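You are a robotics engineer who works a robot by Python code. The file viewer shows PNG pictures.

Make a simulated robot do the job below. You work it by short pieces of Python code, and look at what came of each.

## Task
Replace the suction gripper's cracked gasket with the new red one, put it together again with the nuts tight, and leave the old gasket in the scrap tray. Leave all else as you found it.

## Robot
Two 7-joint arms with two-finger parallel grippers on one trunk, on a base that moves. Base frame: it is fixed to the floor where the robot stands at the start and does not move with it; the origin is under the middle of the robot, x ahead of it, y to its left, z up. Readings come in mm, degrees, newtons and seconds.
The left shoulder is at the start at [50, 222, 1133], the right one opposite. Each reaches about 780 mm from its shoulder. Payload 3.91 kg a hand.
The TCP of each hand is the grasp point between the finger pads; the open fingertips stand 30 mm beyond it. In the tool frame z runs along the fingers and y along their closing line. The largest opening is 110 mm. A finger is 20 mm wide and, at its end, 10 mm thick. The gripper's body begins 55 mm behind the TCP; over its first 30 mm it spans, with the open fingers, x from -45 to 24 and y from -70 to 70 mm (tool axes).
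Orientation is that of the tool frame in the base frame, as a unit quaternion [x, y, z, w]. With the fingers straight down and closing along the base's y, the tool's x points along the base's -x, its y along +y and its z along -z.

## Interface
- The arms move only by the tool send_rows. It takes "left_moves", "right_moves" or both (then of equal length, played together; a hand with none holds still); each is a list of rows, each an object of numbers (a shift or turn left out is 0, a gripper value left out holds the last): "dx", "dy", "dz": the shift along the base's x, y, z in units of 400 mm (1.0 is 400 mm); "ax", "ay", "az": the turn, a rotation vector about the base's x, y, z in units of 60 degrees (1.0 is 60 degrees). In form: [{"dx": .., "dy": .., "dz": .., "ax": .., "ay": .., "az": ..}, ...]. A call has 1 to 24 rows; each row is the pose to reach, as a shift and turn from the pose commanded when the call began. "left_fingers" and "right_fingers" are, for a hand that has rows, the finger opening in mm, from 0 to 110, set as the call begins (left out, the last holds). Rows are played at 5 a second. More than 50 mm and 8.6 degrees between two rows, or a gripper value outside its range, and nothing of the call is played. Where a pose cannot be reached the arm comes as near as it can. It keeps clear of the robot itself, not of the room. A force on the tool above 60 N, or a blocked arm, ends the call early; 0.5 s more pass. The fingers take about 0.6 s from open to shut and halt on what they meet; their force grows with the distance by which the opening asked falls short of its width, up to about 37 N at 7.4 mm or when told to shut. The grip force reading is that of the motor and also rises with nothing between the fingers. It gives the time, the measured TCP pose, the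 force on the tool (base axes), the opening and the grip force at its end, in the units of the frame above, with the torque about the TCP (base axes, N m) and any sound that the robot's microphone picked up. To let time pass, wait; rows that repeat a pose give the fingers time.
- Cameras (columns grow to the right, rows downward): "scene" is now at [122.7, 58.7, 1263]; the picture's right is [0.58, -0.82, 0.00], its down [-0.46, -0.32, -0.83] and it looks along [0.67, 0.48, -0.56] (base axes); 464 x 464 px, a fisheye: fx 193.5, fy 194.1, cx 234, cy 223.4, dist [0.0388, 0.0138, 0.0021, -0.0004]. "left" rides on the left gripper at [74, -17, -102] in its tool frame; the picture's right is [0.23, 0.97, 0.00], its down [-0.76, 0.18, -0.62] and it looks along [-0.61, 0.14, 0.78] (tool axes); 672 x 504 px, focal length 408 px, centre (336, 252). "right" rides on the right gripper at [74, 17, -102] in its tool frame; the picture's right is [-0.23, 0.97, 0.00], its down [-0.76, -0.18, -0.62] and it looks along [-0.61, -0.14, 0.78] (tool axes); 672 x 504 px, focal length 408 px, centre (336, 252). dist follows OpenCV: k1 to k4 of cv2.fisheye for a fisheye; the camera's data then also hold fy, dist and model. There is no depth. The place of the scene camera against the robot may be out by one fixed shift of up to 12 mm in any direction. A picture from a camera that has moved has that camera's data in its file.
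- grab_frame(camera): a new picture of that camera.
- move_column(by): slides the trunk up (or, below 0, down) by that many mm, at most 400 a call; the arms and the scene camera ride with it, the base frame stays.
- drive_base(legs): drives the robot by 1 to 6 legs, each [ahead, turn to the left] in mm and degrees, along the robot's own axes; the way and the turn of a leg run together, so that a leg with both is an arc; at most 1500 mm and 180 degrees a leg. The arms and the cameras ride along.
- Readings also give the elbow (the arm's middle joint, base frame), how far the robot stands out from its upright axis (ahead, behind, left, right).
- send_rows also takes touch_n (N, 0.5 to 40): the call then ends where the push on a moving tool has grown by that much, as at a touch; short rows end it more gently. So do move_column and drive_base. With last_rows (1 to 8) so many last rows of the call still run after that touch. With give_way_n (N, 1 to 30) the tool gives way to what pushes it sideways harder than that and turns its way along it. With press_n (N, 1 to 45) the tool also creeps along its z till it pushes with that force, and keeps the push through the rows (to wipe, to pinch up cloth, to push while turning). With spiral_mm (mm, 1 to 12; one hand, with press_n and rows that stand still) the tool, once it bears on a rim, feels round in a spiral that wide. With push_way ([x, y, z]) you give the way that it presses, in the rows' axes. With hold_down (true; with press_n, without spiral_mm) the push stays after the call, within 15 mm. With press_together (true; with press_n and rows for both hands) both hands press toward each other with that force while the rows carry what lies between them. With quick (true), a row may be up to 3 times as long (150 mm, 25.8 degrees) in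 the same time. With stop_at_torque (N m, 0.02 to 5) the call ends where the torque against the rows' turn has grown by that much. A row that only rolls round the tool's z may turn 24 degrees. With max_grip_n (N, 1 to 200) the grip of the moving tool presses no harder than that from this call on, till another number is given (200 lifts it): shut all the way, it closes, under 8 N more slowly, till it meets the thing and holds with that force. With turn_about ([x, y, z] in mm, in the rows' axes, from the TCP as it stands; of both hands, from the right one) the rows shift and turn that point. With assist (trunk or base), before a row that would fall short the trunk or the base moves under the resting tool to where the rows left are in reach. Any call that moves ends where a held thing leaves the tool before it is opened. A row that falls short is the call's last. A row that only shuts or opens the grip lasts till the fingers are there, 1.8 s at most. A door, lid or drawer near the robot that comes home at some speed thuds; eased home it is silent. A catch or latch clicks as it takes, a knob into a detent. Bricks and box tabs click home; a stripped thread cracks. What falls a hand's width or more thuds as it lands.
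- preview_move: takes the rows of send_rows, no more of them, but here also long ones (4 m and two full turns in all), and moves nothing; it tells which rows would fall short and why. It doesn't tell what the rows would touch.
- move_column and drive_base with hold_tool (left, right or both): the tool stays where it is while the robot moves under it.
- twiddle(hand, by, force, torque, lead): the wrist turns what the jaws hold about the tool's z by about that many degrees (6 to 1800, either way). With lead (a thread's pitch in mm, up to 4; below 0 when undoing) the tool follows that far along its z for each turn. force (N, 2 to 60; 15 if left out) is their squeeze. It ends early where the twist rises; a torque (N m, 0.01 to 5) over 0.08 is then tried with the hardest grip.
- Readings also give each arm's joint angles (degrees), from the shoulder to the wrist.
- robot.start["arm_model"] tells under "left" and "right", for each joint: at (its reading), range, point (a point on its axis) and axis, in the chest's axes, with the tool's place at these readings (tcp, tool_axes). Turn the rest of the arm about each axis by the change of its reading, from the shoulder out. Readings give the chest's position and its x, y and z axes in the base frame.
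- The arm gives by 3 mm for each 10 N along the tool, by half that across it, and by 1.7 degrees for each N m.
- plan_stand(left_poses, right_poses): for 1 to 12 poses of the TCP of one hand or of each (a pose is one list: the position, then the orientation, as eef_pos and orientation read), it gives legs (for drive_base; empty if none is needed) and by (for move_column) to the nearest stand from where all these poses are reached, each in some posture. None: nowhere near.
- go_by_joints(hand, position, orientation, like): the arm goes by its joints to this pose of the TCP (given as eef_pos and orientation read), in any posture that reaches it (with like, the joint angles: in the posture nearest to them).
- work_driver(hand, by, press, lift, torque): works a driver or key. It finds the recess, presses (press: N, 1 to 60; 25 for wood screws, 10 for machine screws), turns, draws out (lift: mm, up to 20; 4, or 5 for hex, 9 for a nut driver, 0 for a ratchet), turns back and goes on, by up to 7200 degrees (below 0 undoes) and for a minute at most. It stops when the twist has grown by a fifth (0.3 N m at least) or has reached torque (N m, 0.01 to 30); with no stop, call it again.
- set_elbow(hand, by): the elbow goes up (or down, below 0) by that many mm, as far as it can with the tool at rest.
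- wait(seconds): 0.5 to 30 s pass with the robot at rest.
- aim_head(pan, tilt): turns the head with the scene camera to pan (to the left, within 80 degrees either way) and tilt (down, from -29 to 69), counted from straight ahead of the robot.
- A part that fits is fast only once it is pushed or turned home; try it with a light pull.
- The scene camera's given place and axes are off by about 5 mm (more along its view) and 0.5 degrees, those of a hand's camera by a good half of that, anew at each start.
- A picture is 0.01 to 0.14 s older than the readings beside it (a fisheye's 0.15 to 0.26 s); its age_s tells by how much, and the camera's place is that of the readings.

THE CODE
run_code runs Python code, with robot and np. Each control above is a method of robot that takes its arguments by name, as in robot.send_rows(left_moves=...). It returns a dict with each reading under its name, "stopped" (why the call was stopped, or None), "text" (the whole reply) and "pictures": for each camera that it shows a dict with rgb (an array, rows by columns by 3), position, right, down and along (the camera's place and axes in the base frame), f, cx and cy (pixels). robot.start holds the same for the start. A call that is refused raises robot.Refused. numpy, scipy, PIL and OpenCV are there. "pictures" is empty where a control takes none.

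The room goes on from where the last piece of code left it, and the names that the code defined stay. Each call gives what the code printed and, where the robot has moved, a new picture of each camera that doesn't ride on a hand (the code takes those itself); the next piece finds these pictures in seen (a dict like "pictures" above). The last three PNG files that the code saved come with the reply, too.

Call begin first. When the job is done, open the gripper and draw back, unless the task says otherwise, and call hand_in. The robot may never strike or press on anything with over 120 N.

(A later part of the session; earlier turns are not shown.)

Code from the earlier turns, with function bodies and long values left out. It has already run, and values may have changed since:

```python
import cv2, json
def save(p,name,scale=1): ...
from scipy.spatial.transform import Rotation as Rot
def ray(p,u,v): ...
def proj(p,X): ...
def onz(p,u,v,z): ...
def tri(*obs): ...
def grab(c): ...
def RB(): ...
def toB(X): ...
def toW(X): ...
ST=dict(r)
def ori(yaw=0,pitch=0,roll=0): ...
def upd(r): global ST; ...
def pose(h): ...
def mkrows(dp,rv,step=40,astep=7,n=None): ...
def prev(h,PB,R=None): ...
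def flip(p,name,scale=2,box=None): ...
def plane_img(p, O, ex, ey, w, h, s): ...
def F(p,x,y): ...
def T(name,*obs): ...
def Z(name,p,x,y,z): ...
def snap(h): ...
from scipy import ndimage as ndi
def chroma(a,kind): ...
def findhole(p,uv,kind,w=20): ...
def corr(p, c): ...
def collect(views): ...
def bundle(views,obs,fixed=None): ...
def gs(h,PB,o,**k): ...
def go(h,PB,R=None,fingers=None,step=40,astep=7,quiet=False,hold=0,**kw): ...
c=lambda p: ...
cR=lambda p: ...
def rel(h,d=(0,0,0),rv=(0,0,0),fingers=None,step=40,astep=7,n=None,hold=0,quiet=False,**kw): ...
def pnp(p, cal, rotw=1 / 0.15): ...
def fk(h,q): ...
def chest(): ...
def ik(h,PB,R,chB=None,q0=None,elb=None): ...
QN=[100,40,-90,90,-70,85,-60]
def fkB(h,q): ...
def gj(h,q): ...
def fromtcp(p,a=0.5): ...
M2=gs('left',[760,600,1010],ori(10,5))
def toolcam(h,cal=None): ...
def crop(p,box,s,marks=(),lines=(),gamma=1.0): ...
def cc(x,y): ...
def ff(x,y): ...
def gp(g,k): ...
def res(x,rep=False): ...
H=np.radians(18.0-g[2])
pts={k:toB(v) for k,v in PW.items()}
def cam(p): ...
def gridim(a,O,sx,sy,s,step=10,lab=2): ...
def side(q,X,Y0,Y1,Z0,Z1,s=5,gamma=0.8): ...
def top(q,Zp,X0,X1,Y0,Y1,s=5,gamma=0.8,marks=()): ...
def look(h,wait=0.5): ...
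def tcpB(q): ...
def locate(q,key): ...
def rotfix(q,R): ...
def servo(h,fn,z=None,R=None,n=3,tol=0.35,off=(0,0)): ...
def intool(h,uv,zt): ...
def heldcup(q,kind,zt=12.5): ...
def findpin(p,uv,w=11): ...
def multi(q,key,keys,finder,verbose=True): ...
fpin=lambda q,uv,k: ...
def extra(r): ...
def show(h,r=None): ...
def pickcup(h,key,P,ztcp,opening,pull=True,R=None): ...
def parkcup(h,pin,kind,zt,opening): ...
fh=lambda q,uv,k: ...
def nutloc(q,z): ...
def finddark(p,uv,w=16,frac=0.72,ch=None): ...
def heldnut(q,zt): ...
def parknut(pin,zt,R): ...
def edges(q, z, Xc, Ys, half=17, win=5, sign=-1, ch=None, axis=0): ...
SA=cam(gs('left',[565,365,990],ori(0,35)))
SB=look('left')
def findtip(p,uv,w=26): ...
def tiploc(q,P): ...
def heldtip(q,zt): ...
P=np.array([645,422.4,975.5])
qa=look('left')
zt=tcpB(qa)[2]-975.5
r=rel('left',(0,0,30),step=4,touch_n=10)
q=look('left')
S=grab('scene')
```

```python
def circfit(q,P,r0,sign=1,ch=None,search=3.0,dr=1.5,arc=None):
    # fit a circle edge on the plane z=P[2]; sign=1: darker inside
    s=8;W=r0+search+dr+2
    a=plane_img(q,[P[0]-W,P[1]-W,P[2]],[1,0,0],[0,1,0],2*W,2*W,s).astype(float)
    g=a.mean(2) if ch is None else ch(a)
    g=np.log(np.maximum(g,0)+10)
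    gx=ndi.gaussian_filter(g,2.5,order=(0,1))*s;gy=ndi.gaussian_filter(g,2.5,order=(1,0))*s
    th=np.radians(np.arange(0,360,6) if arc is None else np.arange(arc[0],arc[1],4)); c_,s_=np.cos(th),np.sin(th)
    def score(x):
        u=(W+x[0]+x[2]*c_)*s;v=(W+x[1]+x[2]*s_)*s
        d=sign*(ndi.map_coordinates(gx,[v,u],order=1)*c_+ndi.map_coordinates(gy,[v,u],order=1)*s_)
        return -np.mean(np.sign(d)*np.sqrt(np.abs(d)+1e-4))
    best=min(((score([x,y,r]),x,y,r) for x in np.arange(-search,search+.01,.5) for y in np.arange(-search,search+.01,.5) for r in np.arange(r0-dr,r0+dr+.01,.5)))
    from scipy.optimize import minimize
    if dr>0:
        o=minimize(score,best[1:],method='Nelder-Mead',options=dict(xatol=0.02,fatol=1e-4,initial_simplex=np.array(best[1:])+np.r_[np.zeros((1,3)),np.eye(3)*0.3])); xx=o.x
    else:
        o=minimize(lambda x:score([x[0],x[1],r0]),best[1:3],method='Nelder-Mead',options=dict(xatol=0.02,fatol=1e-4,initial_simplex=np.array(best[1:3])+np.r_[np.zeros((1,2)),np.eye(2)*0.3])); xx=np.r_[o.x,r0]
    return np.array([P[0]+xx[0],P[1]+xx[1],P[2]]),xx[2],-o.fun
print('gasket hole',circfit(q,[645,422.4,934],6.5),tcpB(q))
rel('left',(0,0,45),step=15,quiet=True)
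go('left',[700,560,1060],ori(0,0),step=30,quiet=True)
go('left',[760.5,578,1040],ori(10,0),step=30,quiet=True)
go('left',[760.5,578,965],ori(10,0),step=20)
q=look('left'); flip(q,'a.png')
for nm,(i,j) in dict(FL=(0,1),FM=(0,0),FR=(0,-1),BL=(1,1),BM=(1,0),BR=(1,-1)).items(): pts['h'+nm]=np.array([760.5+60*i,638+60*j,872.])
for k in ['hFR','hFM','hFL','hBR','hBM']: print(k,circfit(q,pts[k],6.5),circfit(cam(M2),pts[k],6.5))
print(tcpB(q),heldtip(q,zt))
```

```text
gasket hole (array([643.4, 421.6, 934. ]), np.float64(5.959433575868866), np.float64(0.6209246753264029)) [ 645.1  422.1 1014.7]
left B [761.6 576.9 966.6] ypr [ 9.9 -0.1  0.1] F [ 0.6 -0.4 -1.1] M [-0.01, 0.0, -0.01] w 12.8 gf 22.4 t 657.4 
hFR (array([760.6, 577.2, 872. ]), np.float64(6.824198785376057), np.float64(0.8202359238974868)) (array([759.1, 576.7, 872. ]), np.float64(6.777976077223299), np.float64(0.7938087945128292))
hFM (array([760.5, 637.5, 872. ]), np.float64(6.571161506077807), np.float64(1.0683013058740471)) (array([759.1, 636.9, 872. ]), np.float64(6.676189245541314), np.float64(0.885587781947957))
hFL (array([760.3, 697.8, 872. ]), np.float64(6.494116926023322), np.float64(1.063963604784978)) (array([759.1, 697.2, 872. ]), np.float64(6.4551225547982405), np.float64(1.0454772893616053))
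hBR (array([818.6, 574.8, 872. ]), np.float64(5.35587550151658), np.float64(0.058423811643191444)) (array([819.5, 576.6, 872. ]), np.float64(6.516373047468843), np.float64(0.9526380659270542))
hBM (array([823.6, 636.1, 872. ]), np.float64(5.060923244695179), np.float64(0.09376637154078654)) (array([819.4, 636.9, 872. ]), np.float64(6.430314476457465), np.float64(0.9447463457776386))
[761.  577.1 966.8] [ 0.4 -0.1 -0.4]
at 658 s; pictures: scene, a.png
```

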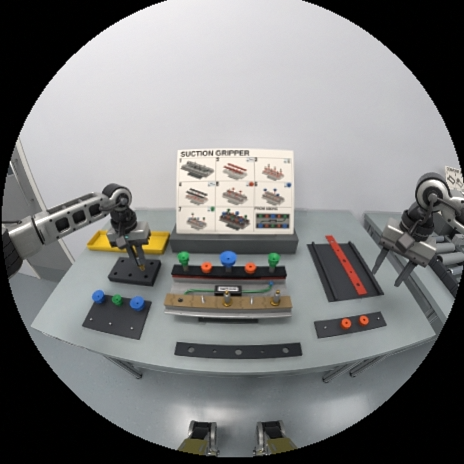

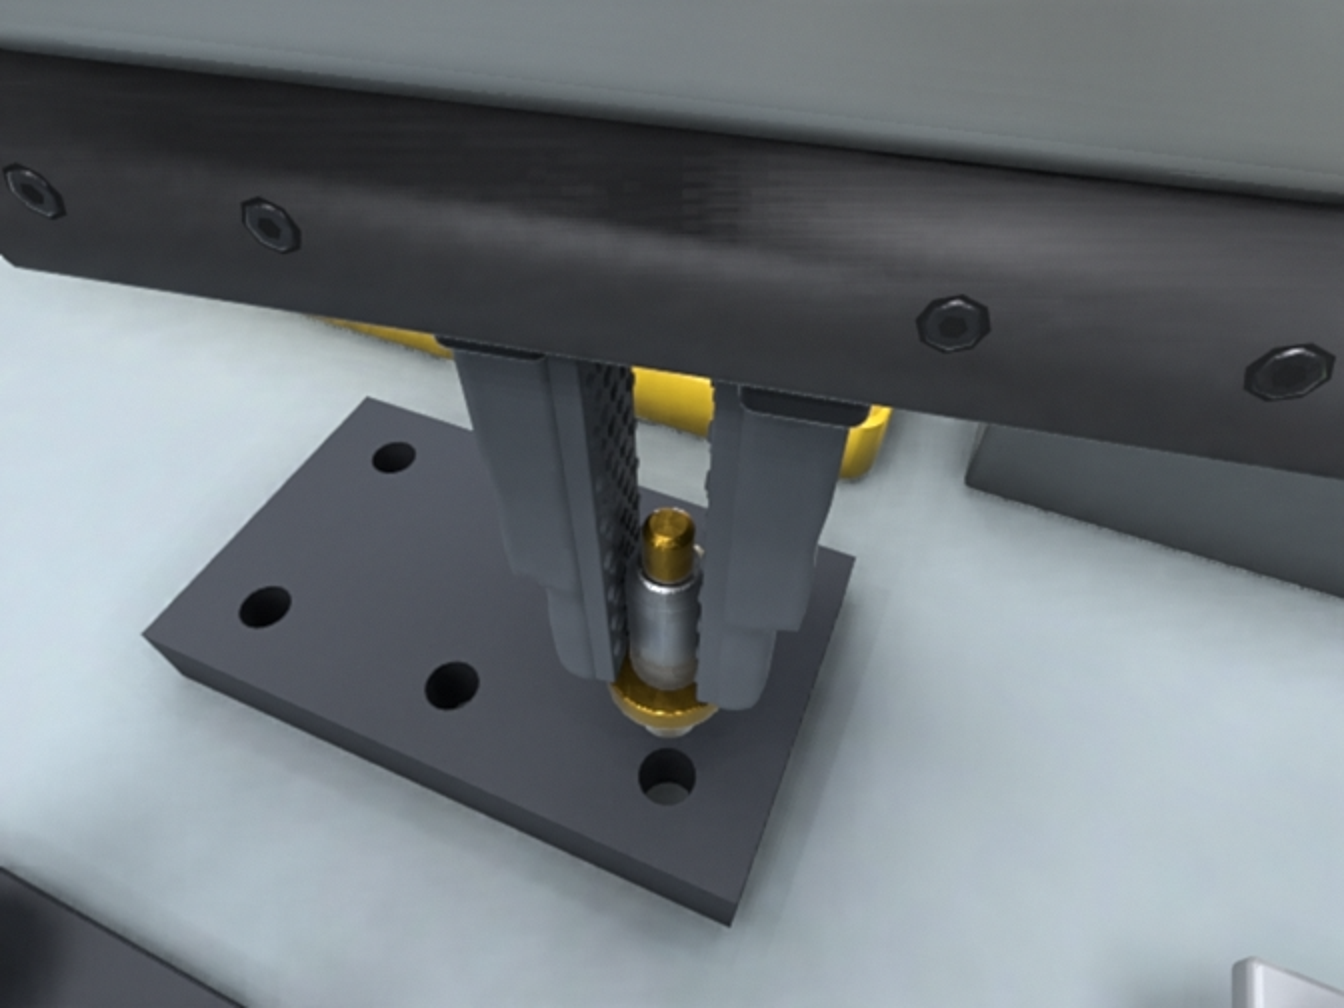

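```python
for nm,(i,j) in dict(FL=(0,1),FM=(0,0),FR=(0,-1),BL=(1,1),BM=(1,0),BR=(1,-1)).items(): pts['h'+nm]=np.array([759.8+60*i,637.2+60*j,873.])
def blockloc(q,key,keys):
    ds=[]
    for k in keys:
        uv=proj(q,toW(pts[k]))
        if not(20<uv[0]<652 and 20<uv[1]<330): continue
        c,r_,sc=circfit(q,pts[k],6.5,dr=0)
        if sc>0.55: ds.append((k,c-pts[k]))
    print('   ',[(k,d[:2].round(1).tolist()) for k,d in ds])
    if not ds: return None
    w=np.array([1/(15+np.linalg.norm(pts[k]-pts[key])) for k,d in ds])
    return pts[key]+(w[:,None]*np.array([d for k,d in ds])).sum(0)/w.sum()
HK=['hFR','hFM','hFL']
rel('left',(0,0,942-tcpB(q)[2]),step=10)
o=toB(q['R'].apply([0.4,0,0]))[:2]
q,d=servo('left',lambda q:blockloc(q,'hFR',['hFM','hFL']),off=-o,n=2,tol=0.6)
r=rel('left',(0,0,-32),step=1.5,touch_n=4)
q=look('left'); print(tcpB(q),heldtip(q,zt)); flip(q,'a.png',2,(136,40,536,380))
```

```text
left B [760.8 577.4 939. ] ypr [ 9.9 -0.1  0.1] F [-0.5 -0.2 -1.1] M [-0.02, 0.01, -0.01] w 12.8 gf 21.9 t 658.8 
    [('hFM', [-1.0, -0.2]), ('hFL', [-1.1, -0.5])]
 servo target [758.8 576.9 873. ] tcp [760.9 577.  939.6] d [-1.72, 0.04, 0.0] rv [0.0, 0.0, 0.0]
    [('hFM', [-0.3, -0.2]), ('hFL', [-0.4, -0.0])]
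 servo target [759.5 577.1 873. ] tcp [758.8 576.2 941.4] d [1.07, 0.98, 0.0] rv [0.0, 0.0, 0.0]
    [('hFM', [-0.8, 0.9]), ('hFL', [-0.9, 0.9])]
 servo target [759.  578.1 873. ] tcp [759.5 578.5 940.7] d [-0.1, -0.36, 0.0] rv [0.0, 0.0, 0.0]
left B [760.6 577.2 914.7] ypr [10.2  0.   0. ] F [-0.8  0.5  0.5] M [0.02, 0.02, -0.02] w 12.8 gf 22.3 t 666.1 STOP stopped in row 21 (left hand): the force on the tool changed by as much as was asked; the comma
[760.2 577.3 915. ] [ 0.4 -0.2 -0.4]
at 667 s; pictures: scene, a.png
```

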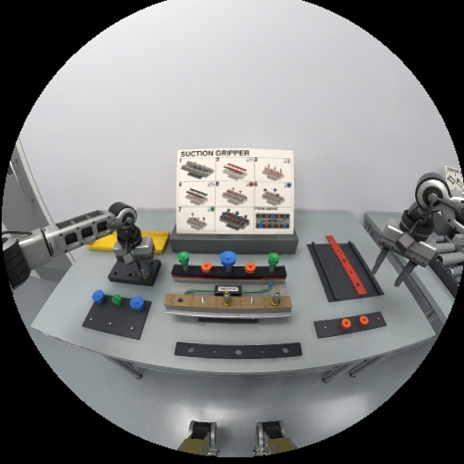

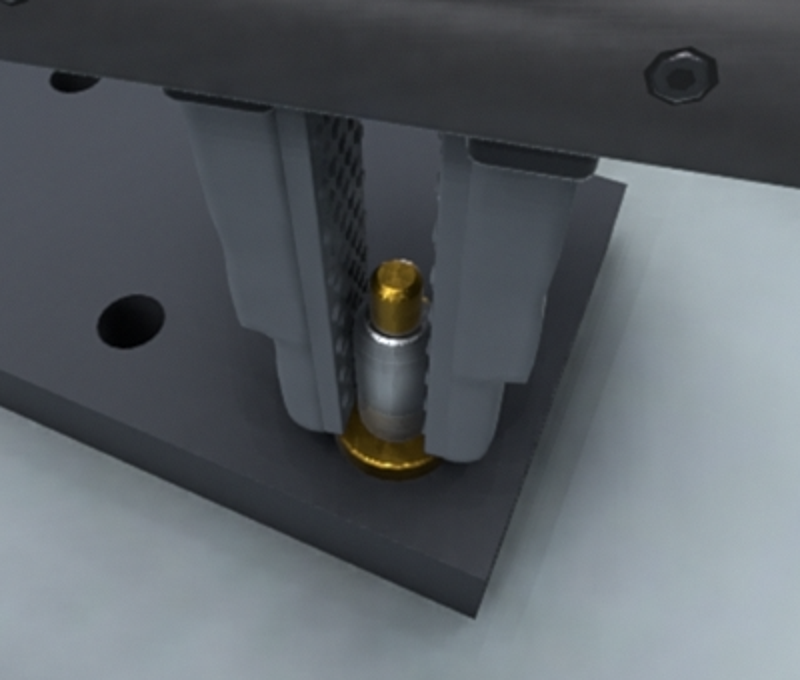

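```python
for k in pts:
    if k[0]=='h' and len(k)==3: pts[k][2]=873.7; pts[k][0]-=0.3
def pickstem(P,R,zbase):
    h='left'; P=np.array([P[0],P[1],zbase+41.5])
    go(h,[P[0],P[1],P[2]+52],R,fingers=34,step=20,quiet=True)
    q,d=servo(h,lambda q:tiploc(q,P),R=R,n=1,tol=0.6); assert d is not None
    r=rel(h,(0,0,P[2]-0.5-tcpB(q)[2]),step=10,touch_n=5); assert not r['stopped']
    q,d=servo(h,lambda q:tiploc(q,P),n=2,tol=0.6); z0=tcpB(q)[2]
    r=rel(h,fingers=0,hold=4,max_grip_n=25)
    qa=look(h); zt=(z0+tcpB(qa)[2])/2-P[2]; print('zt',zt,heldtip(qa,zt))
    r=rel(h,(0,0,24),step=2,touch_n=10); assert not r['stopped']
    r=rel(h,(0,0,25),step=10)
    q=look(h); print('held',heldtip(q,zt)); return zt,q
def parkstem(key,refs,zt,R):
    h='left';P=pts[key]; zseat=P[2]+41.5+zt
    go(h,[P[0],P[1],1060],R,step=30,quiet=True)
    go(h,[P[0],P[1],970],R,step=20,quiet=True)
    q=look(h); off=heldtip(q,zt); o=toB(q['R'].apply(off))[:2]
    q,d=servo(h,lambda q:blockloc(q,key,[key]+refs),off=-o,R=R,n=1,tol=0.6)
    rel(h,(d[0]*.7,d[1]*.7,zseat+27-tcpB(q)[2]),step=10)
    q,d=servo(h,lambda q:blockloc(q,key,refs),off=-o,n=2,tol=0.7)
    r=rel(h,(0,0,-32),step=1.5,touch_n=4)
    q=look(h); print('over seat',tcpB(q)[2]-zseat,heldtip(q,zt)); return tcpB(q)[2]-zseat,q
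rel('left',fingers=34,hold=3,quiet=True)
rel('left',(0,0,60),step=15,quiet=True)
go('left',[740,560,1060],ori(0,0),step=30,quiet=True)
go('left',[645,307.5,1060],ori(0,0),quiet=True)
zt,q=pickstem([645,307.5],ori(0,0),934); flip(q,'a.png',2,(136,40,536,380))
rel('left',(0,0,40),step=20,quiet=True)
dz,q=parkstem('hFM',['hFL','hBL'],zt,ori(10,0)); flip(q,'b.png',2,(136,40,536,380))
```

```text
servo target [645.8 307.7 975.5] tcp [ 647.   307.9 1026.9] d [-1.17, -0.23, 0.0] rv [-0.31, -0.32, -0.21]
 servo target [644.7 307.2 975.5] tcp [ 644.7  307.7 1026.8] d [0.01, -0.57, 0.0] rv [0.12, 0.21, 0.37]
left B [645.2 306.6 975.2] ypr [-0.3 -0.2 -0.1] F [-0.2  0.9 -0.3] M [-0.03, -0.0, 0.04] w 33.7 gf 0.0 t 676.8 
 servo target [645.  307.2 975.5] tcp [644.6 306.6 975.3] d [0.44, 0.66, 0.0] rv [0.0, 0.0, 0.0]
 servo target [644.8 306.8 975.5] tcp [645.3 306.2 975.5] d [-0.55, 0.6, 0.0] rv [0.0, 0.0, 0.0]
 servo target [645.5 307.4 975.5] tcp [646.3 308.3 974.8] d [-0.81, -0.87, 0.0] rv [0.0, 0.0, 0.0]
left B [646.2 309.1 975.3] ypr [-0.3 -0.2 -0.3] F [-0.1 -0.1 -0. ] M [0.0, 0.0, -0.04] w 12.7 gf 24.5 t 681.3 
zt -0.627885105991254 [ 1.2 -0.2 -0.6]
left B [644.8 309.  999.1] ypr [-0.3 -0.2 -0.3] F [-1.   0.3 -1.1] M [0.03, -0.01, 0.02] w 12.7 gf 24.5 t 684.6 
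left B [ 644.2  309.8 1023.2] ypr [-0.3 -0.2 -0.3] F [-0.1 -0.2  0.5] M [-0.01, 0.01, -0.03] w 12.7 gf 23.9 t 685.6 
held [ 0.3  0.5 -0.6]
    [('hFM', [-0.9, 0.2]), ('hFL', [-1.0, 0.0])]
 servo target [758.6 637.4 873.7] tcp [757.5 636.4 971.8] d [2.05, 1.3, 0.0] rv [0.05, -0.11, -0.15]
    [('hFM', [-0.5, -0.3]), ('hFL', [-0.6, -0.5])]
 servo target [759.  636.9 873.7] tcp [759.8 636.8 971.5] d [-0.01, 0.4, 0.0] rv [0.03, -0.12, -0.05]
left B [760.4 637.6 941.4] ypr [10.1  0.1  0. ] F [-0.9 -1.2 -1.1] M [0.01, 0.01, 0.03] w 12.7 gf 24.9 t 694.3 
    [('hFL', [-0.9, -0.0])]
 servo target [758.6 637.2 873.7] tcp [759.4 637.3 941.9] d [-0.01, 0.21, 0.0] rv [0.0, 0.0, 0.0]
left B [760.7 637.3 914. ] ypr [10.1  0.1  0. ] F [-0.  -0.1  0. ] M [0.03, 0.01, 0.01] w 12.7 gf 24.2 t 699.7 STOP stopped in row 22 (left hand): the force on the tool changed by as much as was asked; the comma
over seat -0.41628538515180935 [ 0.9 -0.2 -0.6]
at 700 s; pictures: scene, a.png, b.png
```

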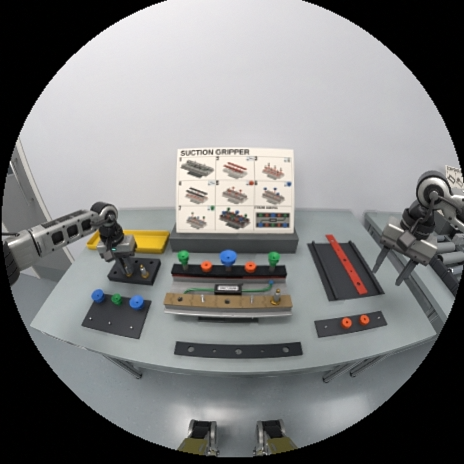

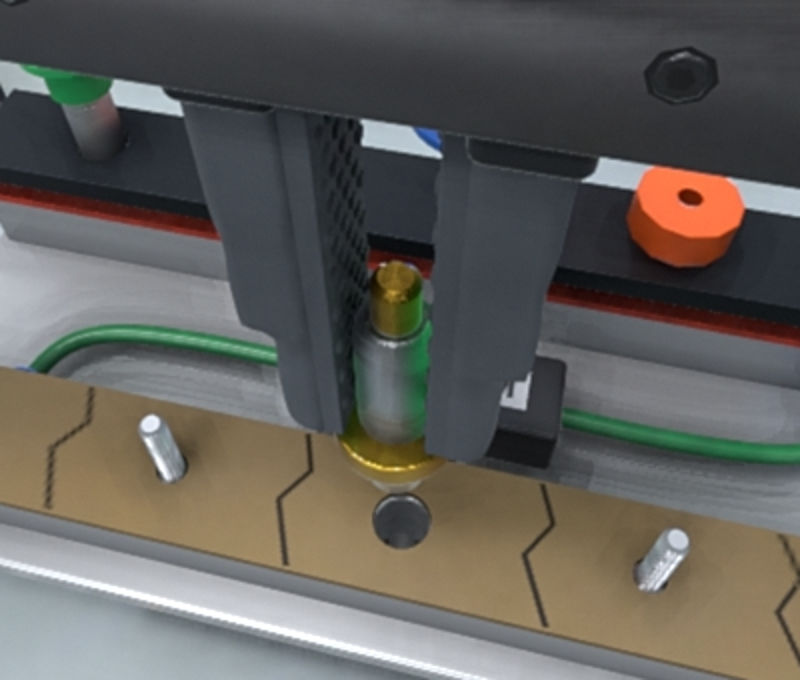

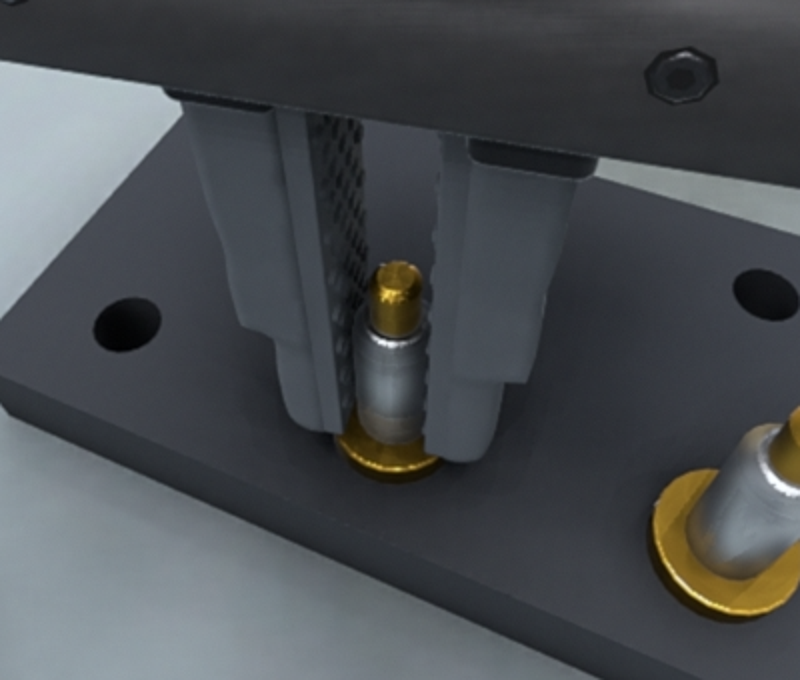

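```python
rel('left',fingers=34,hold=3,quiet=True)
rel('left',(0,0,60),step=15,quiet=True)
go('left',[740,600,1060],ori(0,0),step=30,quiet=True)
go('left',[645,192.5,1060],ori(0,0),quiet=True)
zt,q=pickstem([645,192.5],ori(0,0),934); flip(q,'a.png',2,(136,40,536,380))
rel('left',(0,0,50),step=20,quiet=True)
go('left',[645,500,1070],ori(0,0),quiet=True)
print(prev('left',[759,697,915],ori(15,0)))
dz,q=parkstem('hFL',['hBM'],zt,ori(15,0)); flip(q,'b.png',2,(136,40,536,380))
```

```text
servo target [646.3 193.1 975.5] tcp [ 645.5  192.8 1028.7] d [0.73, 0.31, 0.0] rv [-0.1, -0.42, -0.03]
 servo target [645.  191.9 975.5] tcp [ 645.6  192.  1027.5] d [-0.68, -0.14, 0.0] rv [0.42, 0.09, -0.04]
left B [646.3 192.9 974.9] ypr [ 0.  -0.  -0.5] F [ 0.2  0.  -0.6] M [-0.01, 0.0, 0.0] w 33.6 gf 0.1 t 711.3 
 servo target [644.6 192.6 975.5] tcp [645.3 192.8 975.1] d [-0.79, -0.22, 0.0] rv [0.0, 0.0, 0.0]
 servo target [644.5 192.6 975.5] tcp [645.5 192.9 975.2] d [-0.94, -0.31, 0.0] rv [0.0, 0.0, 0.0]
 servo target [644.4 192.3 975.5] tcp [643.7 192.1 975.8] d [0.76, 0.16, 0.0] rv [0.0, 0.0, 0.0]
left B [645.5 192.9 976. ] ypr [ 0.  -0.  -0.5] F [0.1 0.1 0.3] M [-0.03, -0.03, 0.0] w 13.0 gf 23.2 t 715.9 
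zt 0.3490418238084203 [-1.   0.4  0.3]
left B [643.2 191.8 999.4] ypr [ 0.  -0.  -0.5] F [ 0.2  0.4 -1.1] M [-0.02, -0.02, -0.02] w 13.0 gf 23.1 t 719.3 
left B [ 643.2  191.4 1025.8] ypr [ 0.  -0.  -0.5] F [ 0.8 -0.5 -0.3] M [-0.0, -0.04, 0.0] w 13.0 gf 23.2 t 720.2 
held [-1.6  0.5  0.3]
every row is in reach
    [('hFL', [-0.8, -1.0]), ('hBM', [-0.8, -0.8])]
 servo target [758.7 696.2 873.7] tcp [759.3 695.3 971.4] d [-1.26, 1.02, 0.0] rv [-0.13, 0.04, 0.01]
    [('hFL', [-0.1, -0.0]), ('hBM', [-0.1, 0.3])]
 servo target [759.4 697.2 873.7] tcp [758.6 697.3 970.9] d [0.18, 0.04, 0.0] rv [-0.14, 0.08, -0.03]
left B [758.3 697.7 941.9] ypr [15.  -0.   0.1] F [ 0.7  0.3 -0.6] M [-0.01, -0.04, 0.02] w 13.0 gf 23.0 t 730.6 
    [('hBM', [-0.4, 0.9])]
 servo target [759.1 698.1 873.7] tcp [758.2 697.3 943.1] d [0.17, 0.93, 0.0] rv [0.0, 0.0, 0.0]
    [('hBM', [-0.5, 0.4])]
 servo target [759.  697.6 873.7] tcp [758.2 697.8 942.7] d [0.19, -0.11, 0.0] rv [0.0, 0.0, 0.0]
left B [759.  698.5 915.6] ypr [15.  -0.1  0.1] F [-1.5 -0.4  0.8] M [-0.01, 0.01, 0.01] w 13.0 gf 22.8 t 737.0 STOP stopped in row 22 (left hand): the force on the tool changed by as much as was asked; the comma
over seat -0.25251340950137546 [-0.7 -0.2  0.3]
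at 737 s; pictures: scene, a.png, b.png
```

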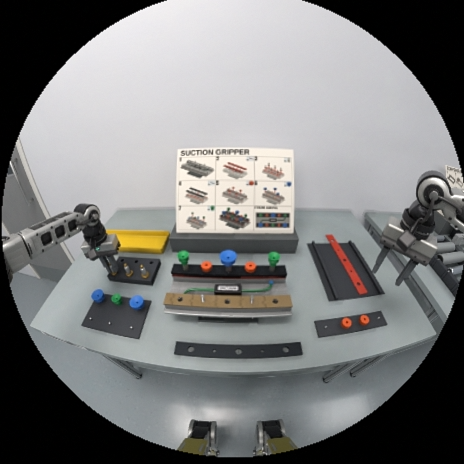

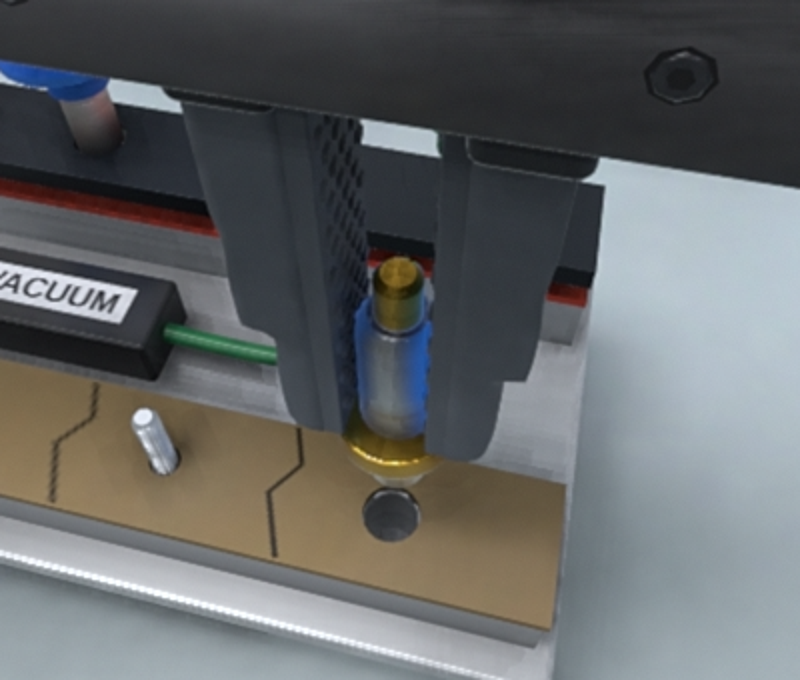

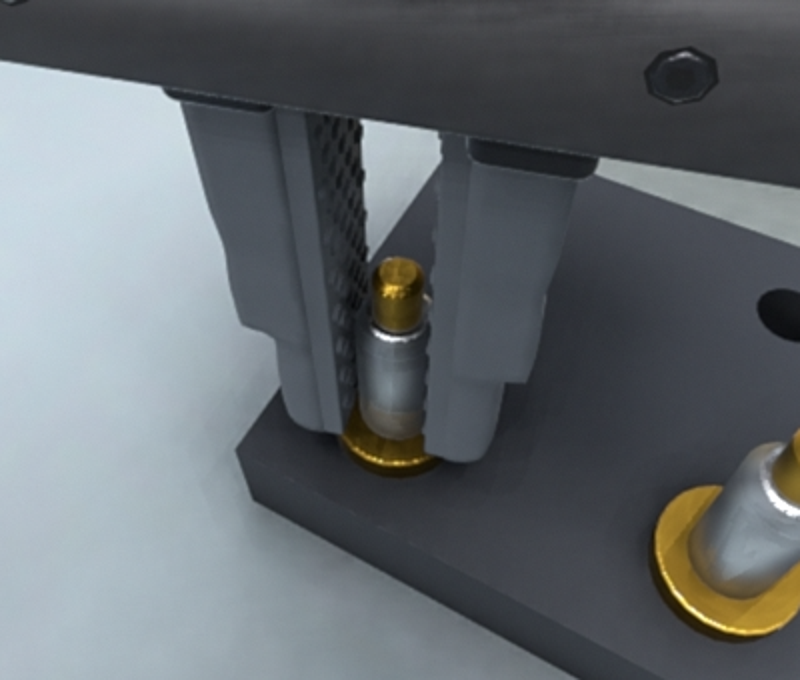

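```python
rel('left',fingers=34,hold=3,quiet=True)
rel('left',(0,0,70),step=15,quiet=True)
TA=cam(gs('left',[820,700,1100],ori(10,20),fingers=110)); flip(TA,'a.png',1.5)
top(TA,875,820,1060,500,940,3).save('b.png')
go('left',[680,520,1070],ori(45,0),fingers=54,quiet=True)
go('left',[645,307.5,1060],ori(90,0),quiet=True)
GA=cam(gs('left',[645,307.5,1010],ori(90,0))); flip(GA,'c.png')
```

```text
left B [ 820.3  700.7 1099.8] ypr [ 10.5 -19.5  -3.6] F [ 0.1 -0.1 -0.2] M [0.0, 0.0, 0.03] w 109.7 gf 0.1 t 742.3 
left B [ 644.8  307.8 1010.5] ypr [90.1 -0.  -0.3] F [ 0.2  0.2 -0.2] M [-0.03, -0.0, -0.02] w 53.8 gf 0.1 t 748.1
at 748 s; pictures: scene, a.png, b.png, c.png
```

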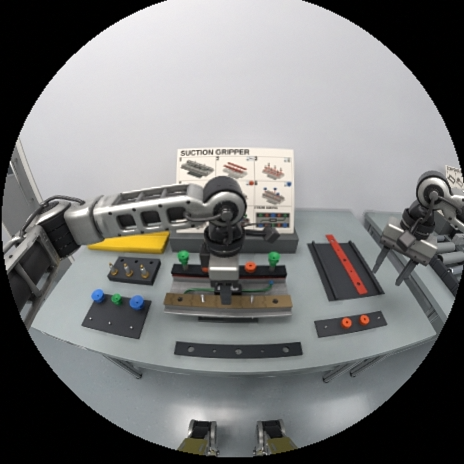

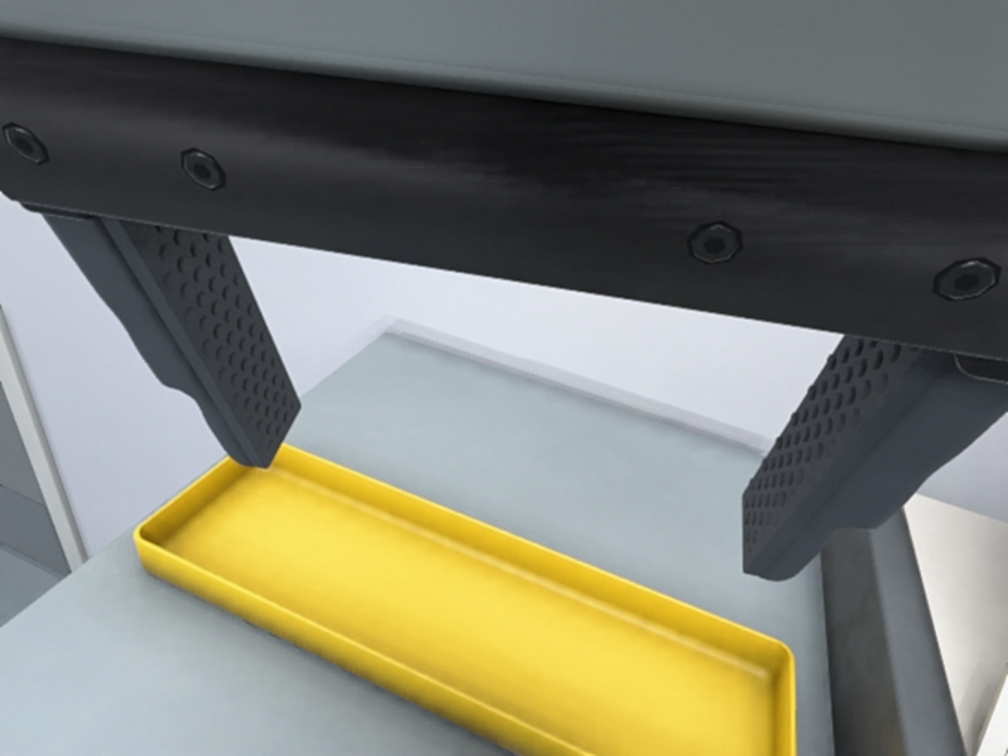

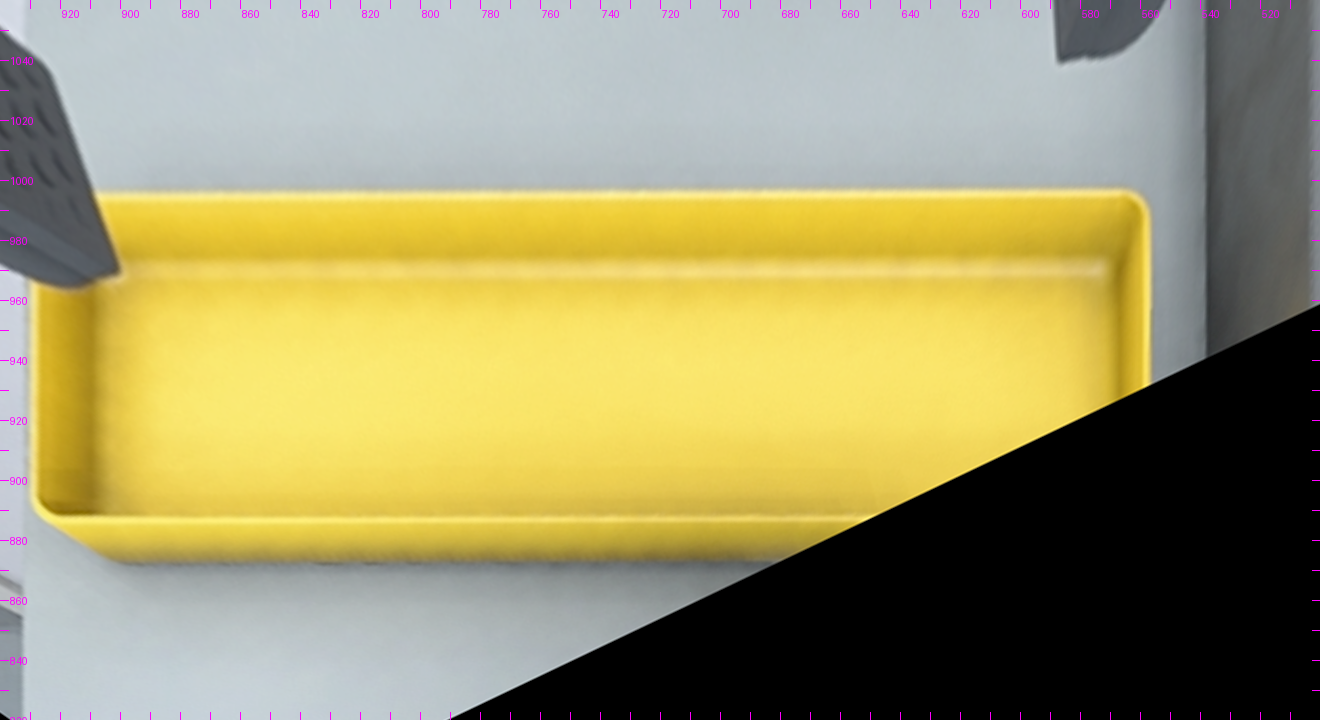

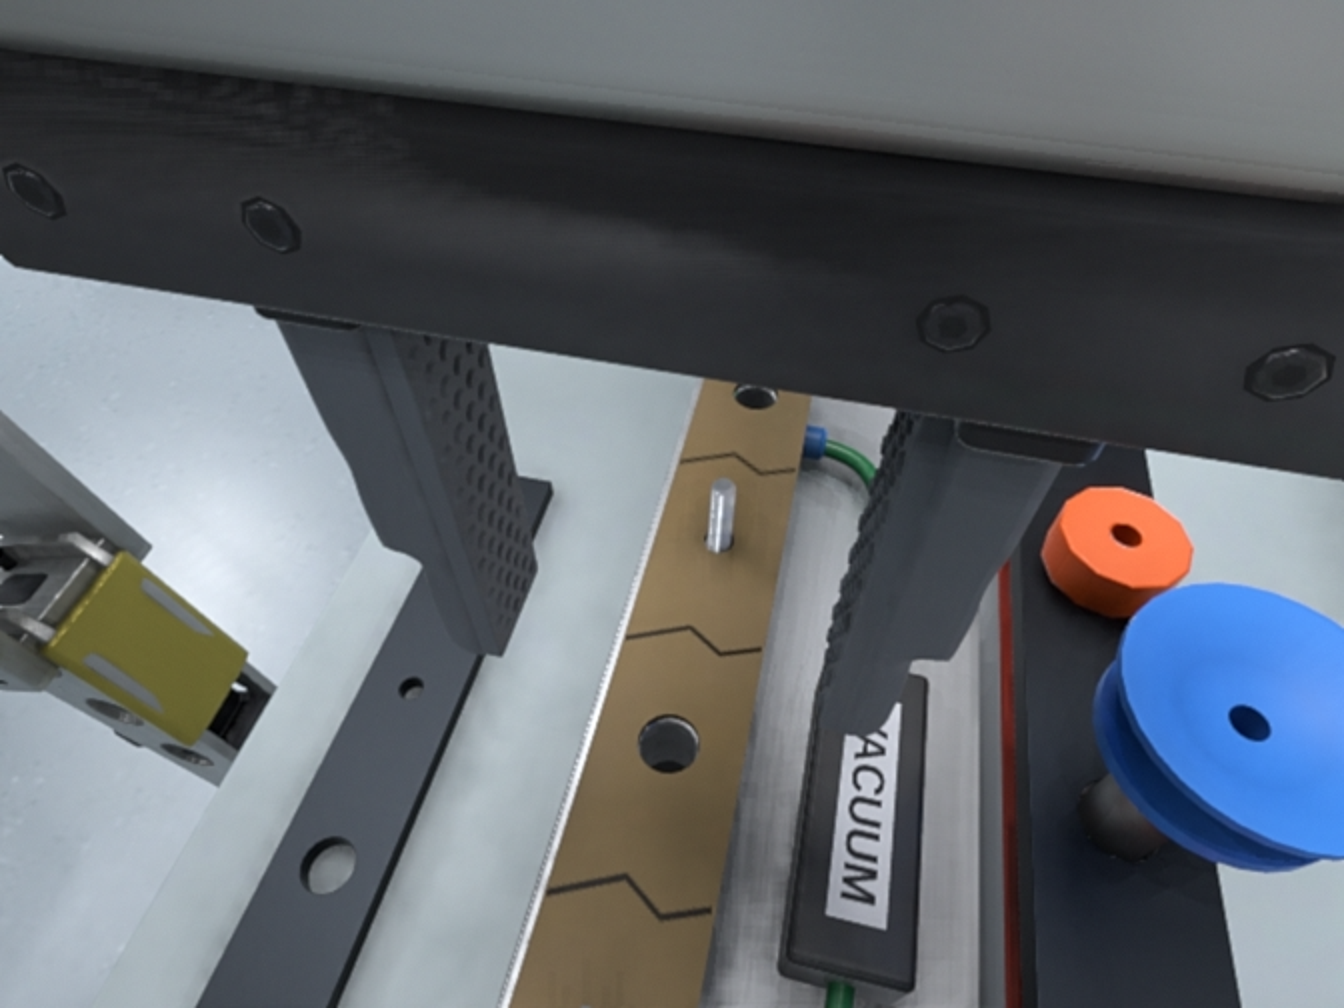

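```python
tanch=lambda a:a[...,0]-a[...,2]
print(edges(GA,934,645,[250,285,330,350,390],half=16,sign=1,ch=tanch),tcpB(GA))
print(circfit(GA,[645,307.5,934],6.3))
side(SA,629,400,470,900,950,14).save('b.png')
e=edges(GA,934,645,[250,285,330,350,390],half=16,sign=1,ch=tanch); xc=e[:,1:].mean()
r=rel('left',(xc-tcpB(GA)[0],0,968-tcpB(GA)[2]),rotfix(GA,ori(90,0)),step=10,touch_n=5)
q=look('left'); print(tcpB(q),edges(q,934,645,[260,275,285,340,350],half=16,sign=1,ch=tanch),circfit(q,[645,307.5,934],6.3))
flip(q,'a.png')
```

```text
[[250.  625.9 656.1]
 [285.  628.4 662.1]
 [330.  628.3 662.1]
 [350.  628.3 662.1]
 [390.  628.2 662.1]] [ 644.6  307.4 1010.6]
(array([645.3, 306.8, 934. ]), np.float64(5.926179556377795), np.float64(0.7931180361320779))
left B [644.5 307.7 967.4] ypr [90.2  0.1  0.1] F [ 0.5 -0.5  0.1] M [-0.02, -0.02, -0.02] w 53.8 gf 0.1 t 750.2 
[644.1 307.  967.5] [[260.  628.5 662.5]
 [275.  628.5 662.5]
 [285.  628.5 662.5]
 [340.  628.5 662.3]
 [350.  628.4 662.3]] (array([645.7, 306.1, 934. ]), np.float64(5.848004711964918), np.float64(0.6588961381910193))
at 751 s; pictures: scene, b.png, a.png
```

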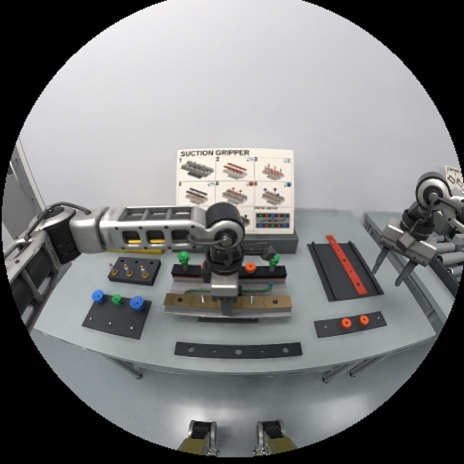

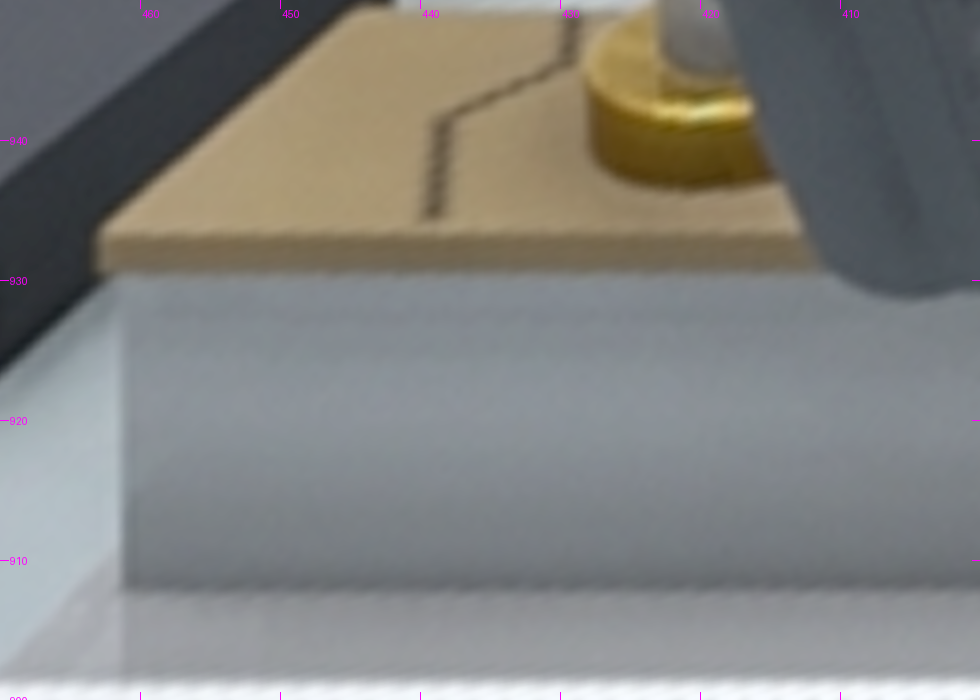

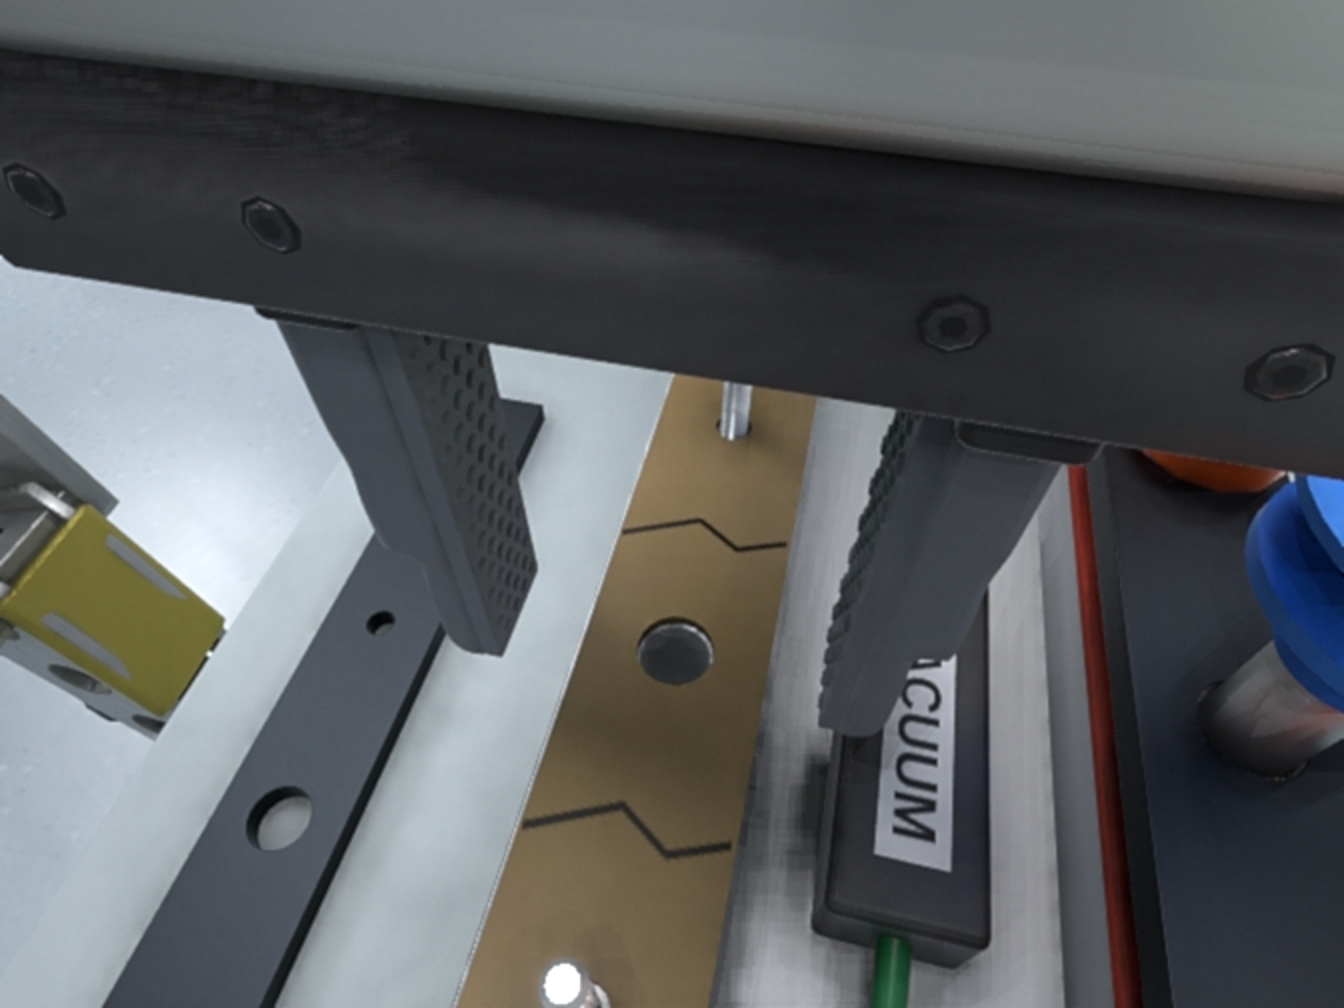

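```python
r=rel('left',(1.2,-0.6,-7.5),step=2,fingers=46,touch_n=4)
q=look('left'); print(tcpB(q),edges(q,934,645,[275,285,340,350],half=16,sign=1,ch=tanch).mean(0))
r=rel('left',fingers=0,hold=5,max_grip_n=20)
q=look('left'); show('left')
for dz in [2,3,5]:
    r=rel('left',(0,0,dz),step=1,hold=2,touch_n=6)
    if r['stopped']: break
q=look('left'); flip(q,'a.png',1.5)
S=grab('scene'); crop(S,(150,240,310,340),6).save('c.png')
```

```text
left B [645.2 308.2 961.1] ypr [90.2  0.1 -0.1] F [ 0.4 -0.8 -0.5] M [0.0, -0.02, 0.0] w 46.1 gf 0.0 t 751.8 
[644.5 307.7 960.8] [312.5 628.2 662.1]
left B [645.5 308.3 961.1] ypr [90.2  0.1 -0.1] F [-0.1 -0.  -0.1] M [-0.01, 0.03, 0.0] w 33.7 gf 18.2 t 754.3 
left B [645.5 308.3 961.1] ypr [90.2  0.1 -0.1] F [-0.1  0.3 -0.3] M [-0.01, 0.02, 0.01] w 33.7 gf 17.7 t 754.8 
left B [646.7 307.3 962. ] ypr [90.2  0.1 -0.1] F [ 0.   0.1 -0.6] M [-0.04, 0.02, 0.03] w 33.7 gf 18.4 t 755.8 
left B [645.9 306.6 965.7] ypr [90.2  0.1 -0.1] F [ 0.2  0.1 -0.7] M [0.01, -0.0, -0.03] w 33.7 gf 17.9 t 757.0 
left B [645.2 307.6 969. ] ypr [90.2  0.1 -0.1] F [ 0.2  0.5 -0.7] M [-0.02, -0.03, 0.0] w 33.7 gf 18.4 t 758.6
at 759 s; pictures: scene, a.png, c.png
```

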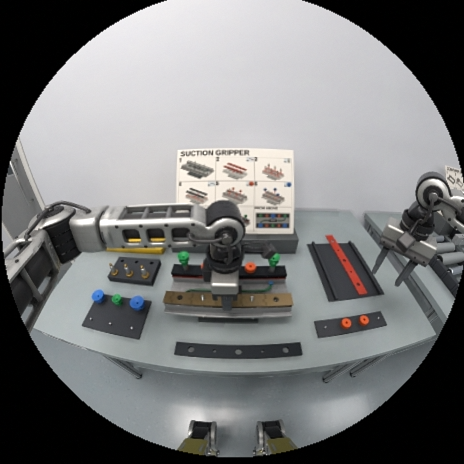

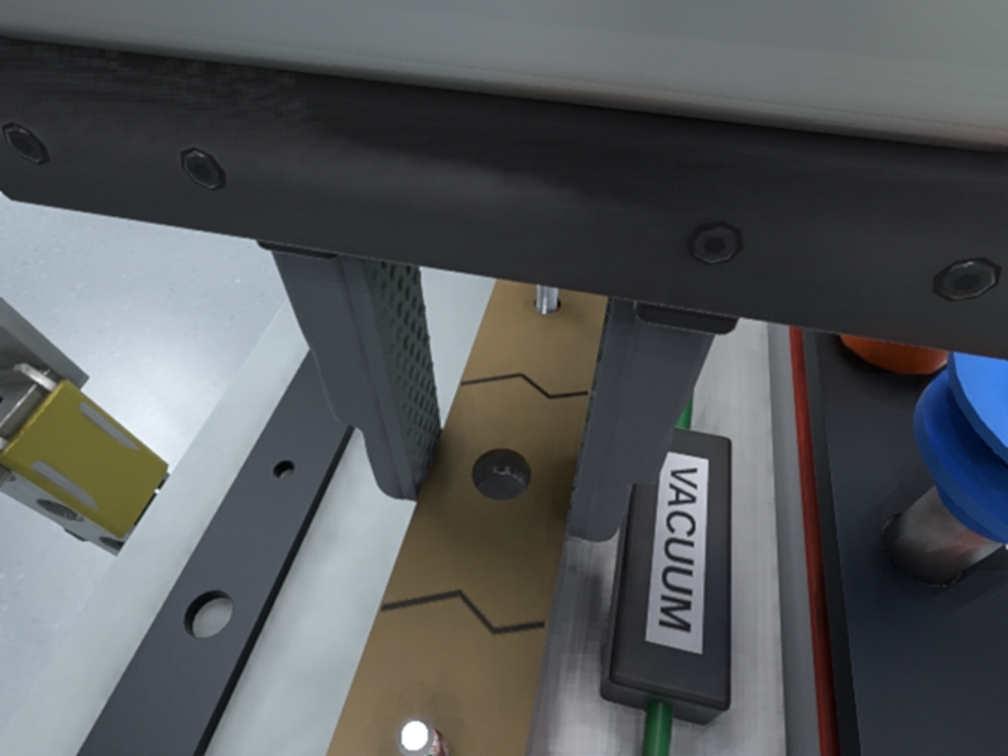

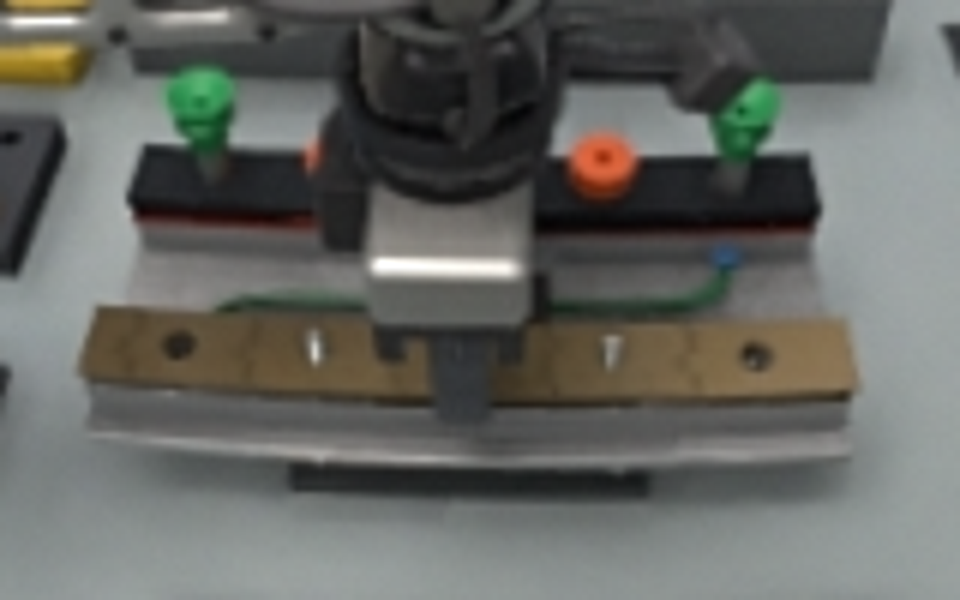

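```python
r=rel('left',(0,0,24),step=1.5,touch_n=5)
if not r['stopped']:
    r=rel('left',(0,0,80),step=10)
    q=look('left'); flip(q,'a.png',1.5)
    go('left',[680,640,1070],ori(90,0),step=20)
print(ST['left_joint angles'],ST['chest position'],ST['trunk travel left (down, up)'])
def ik2(h,PB,R,chB,hd):
    global ST
    S_=ST; ST=dict(ST); ST['chest position']=toW(chB); ST['chest axes']=(RB()*Rot.from_euler('z',hd,degrees=True)).as_matrix().T
    try: return ik(h,PB,R,None,QN)
    finally: ST=S_
cB=toB(ST['chest position']); print(cB,ST['robot x, y, heading'][2]-np.degrees(H))
for hd in [0,-20,-30]:
  for pit in [0,15]:
    for P in [[938,735,886],[938,735,960]]:
        q_,e,m,el=ik2('left',P,ori(90,pit),[cB[0]+15,cB[1],1120],hd); print(hd,pit,P,q_.round(0),round(e,1),round(m))
```

```text
left B [645.8 307.5 994. ] ypr [90.2  0.1 -0.1] F [-0.  -0.1 -1. ] M [-0.01, 0.02, -0.01] w 33.7 gf 18.6 t 762.8 
left B [ 645.7  306.1 1074.8] ypr [90.1  0.3 -0. ] F [ 0.3 -0.2 -0.7] M [0.01, 0.01, 0.03] w 33.7 gf 18.3 t 764.8 
left B [ 677.7  641.  1069.1] ypr [89.8  0.2  0.1] F [ 0.5 -0.1  0.5] M [0.03, 0.01, -0.02] w 33.7 gf 18.3 t 769.3 
[89.6, 67.2, -80.5, 98.6, -88.5, 98.9, -59.9] [157.9, 336.8, 1211.7] [-451.0, 31.0]
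[ 249.   276.4 1211.7] 1.2058066041409106
0 0 [938, 735, 886] [  85.   25.  -93.    8.  -87.   72. -107.] 55.5 6
0 0 [938, 735, 960] [  93.   25.  -96.    8.  -86.   79. -107.] 54.5 6
0 15 [938, 735, 886] [  84.   26.  -90.    8.  -84.   64. -109.] 25.6 6
0 15 [938, 735, 960] [  92.   26.  -93.    8.  -83.   72. -109.] 24.0 6
-20 0 [938, 735, 886] [  84.   50.  -94.    8.  -83.   81. -112.] 18.1 6
-20 0 [938, 735, 960] [  95.   50.  -96.    8.  -87.   88. -112.] 17.5 6
-20 15 [938, 735, 886] [  79.   65.  -82.   35.  -88.   70. -101.] 0.0 33
-20 15 [938, 735, 960] [  93.   66.  -88.   36.  -90.   79. -100.] 0.0 34
-30 0 [938, 735, 886] [  81.   63.  -88.    8.  -85.   84. -115.] 6.9 6
-30 0 [938, 735, 960] [  96.   63.  -92.    8.  -93.   92. -115.] 6.4 6
-30 15 [938, 735, 886] [ 65.  83. -72.  45. -85.  68. -99.] 0.0 43
-30 15 [938, 735, 960] [ 88.  84. -81.  47. -93.  80. -98.] 0.0 35
at 769 s; pictures: scene, a.png
```

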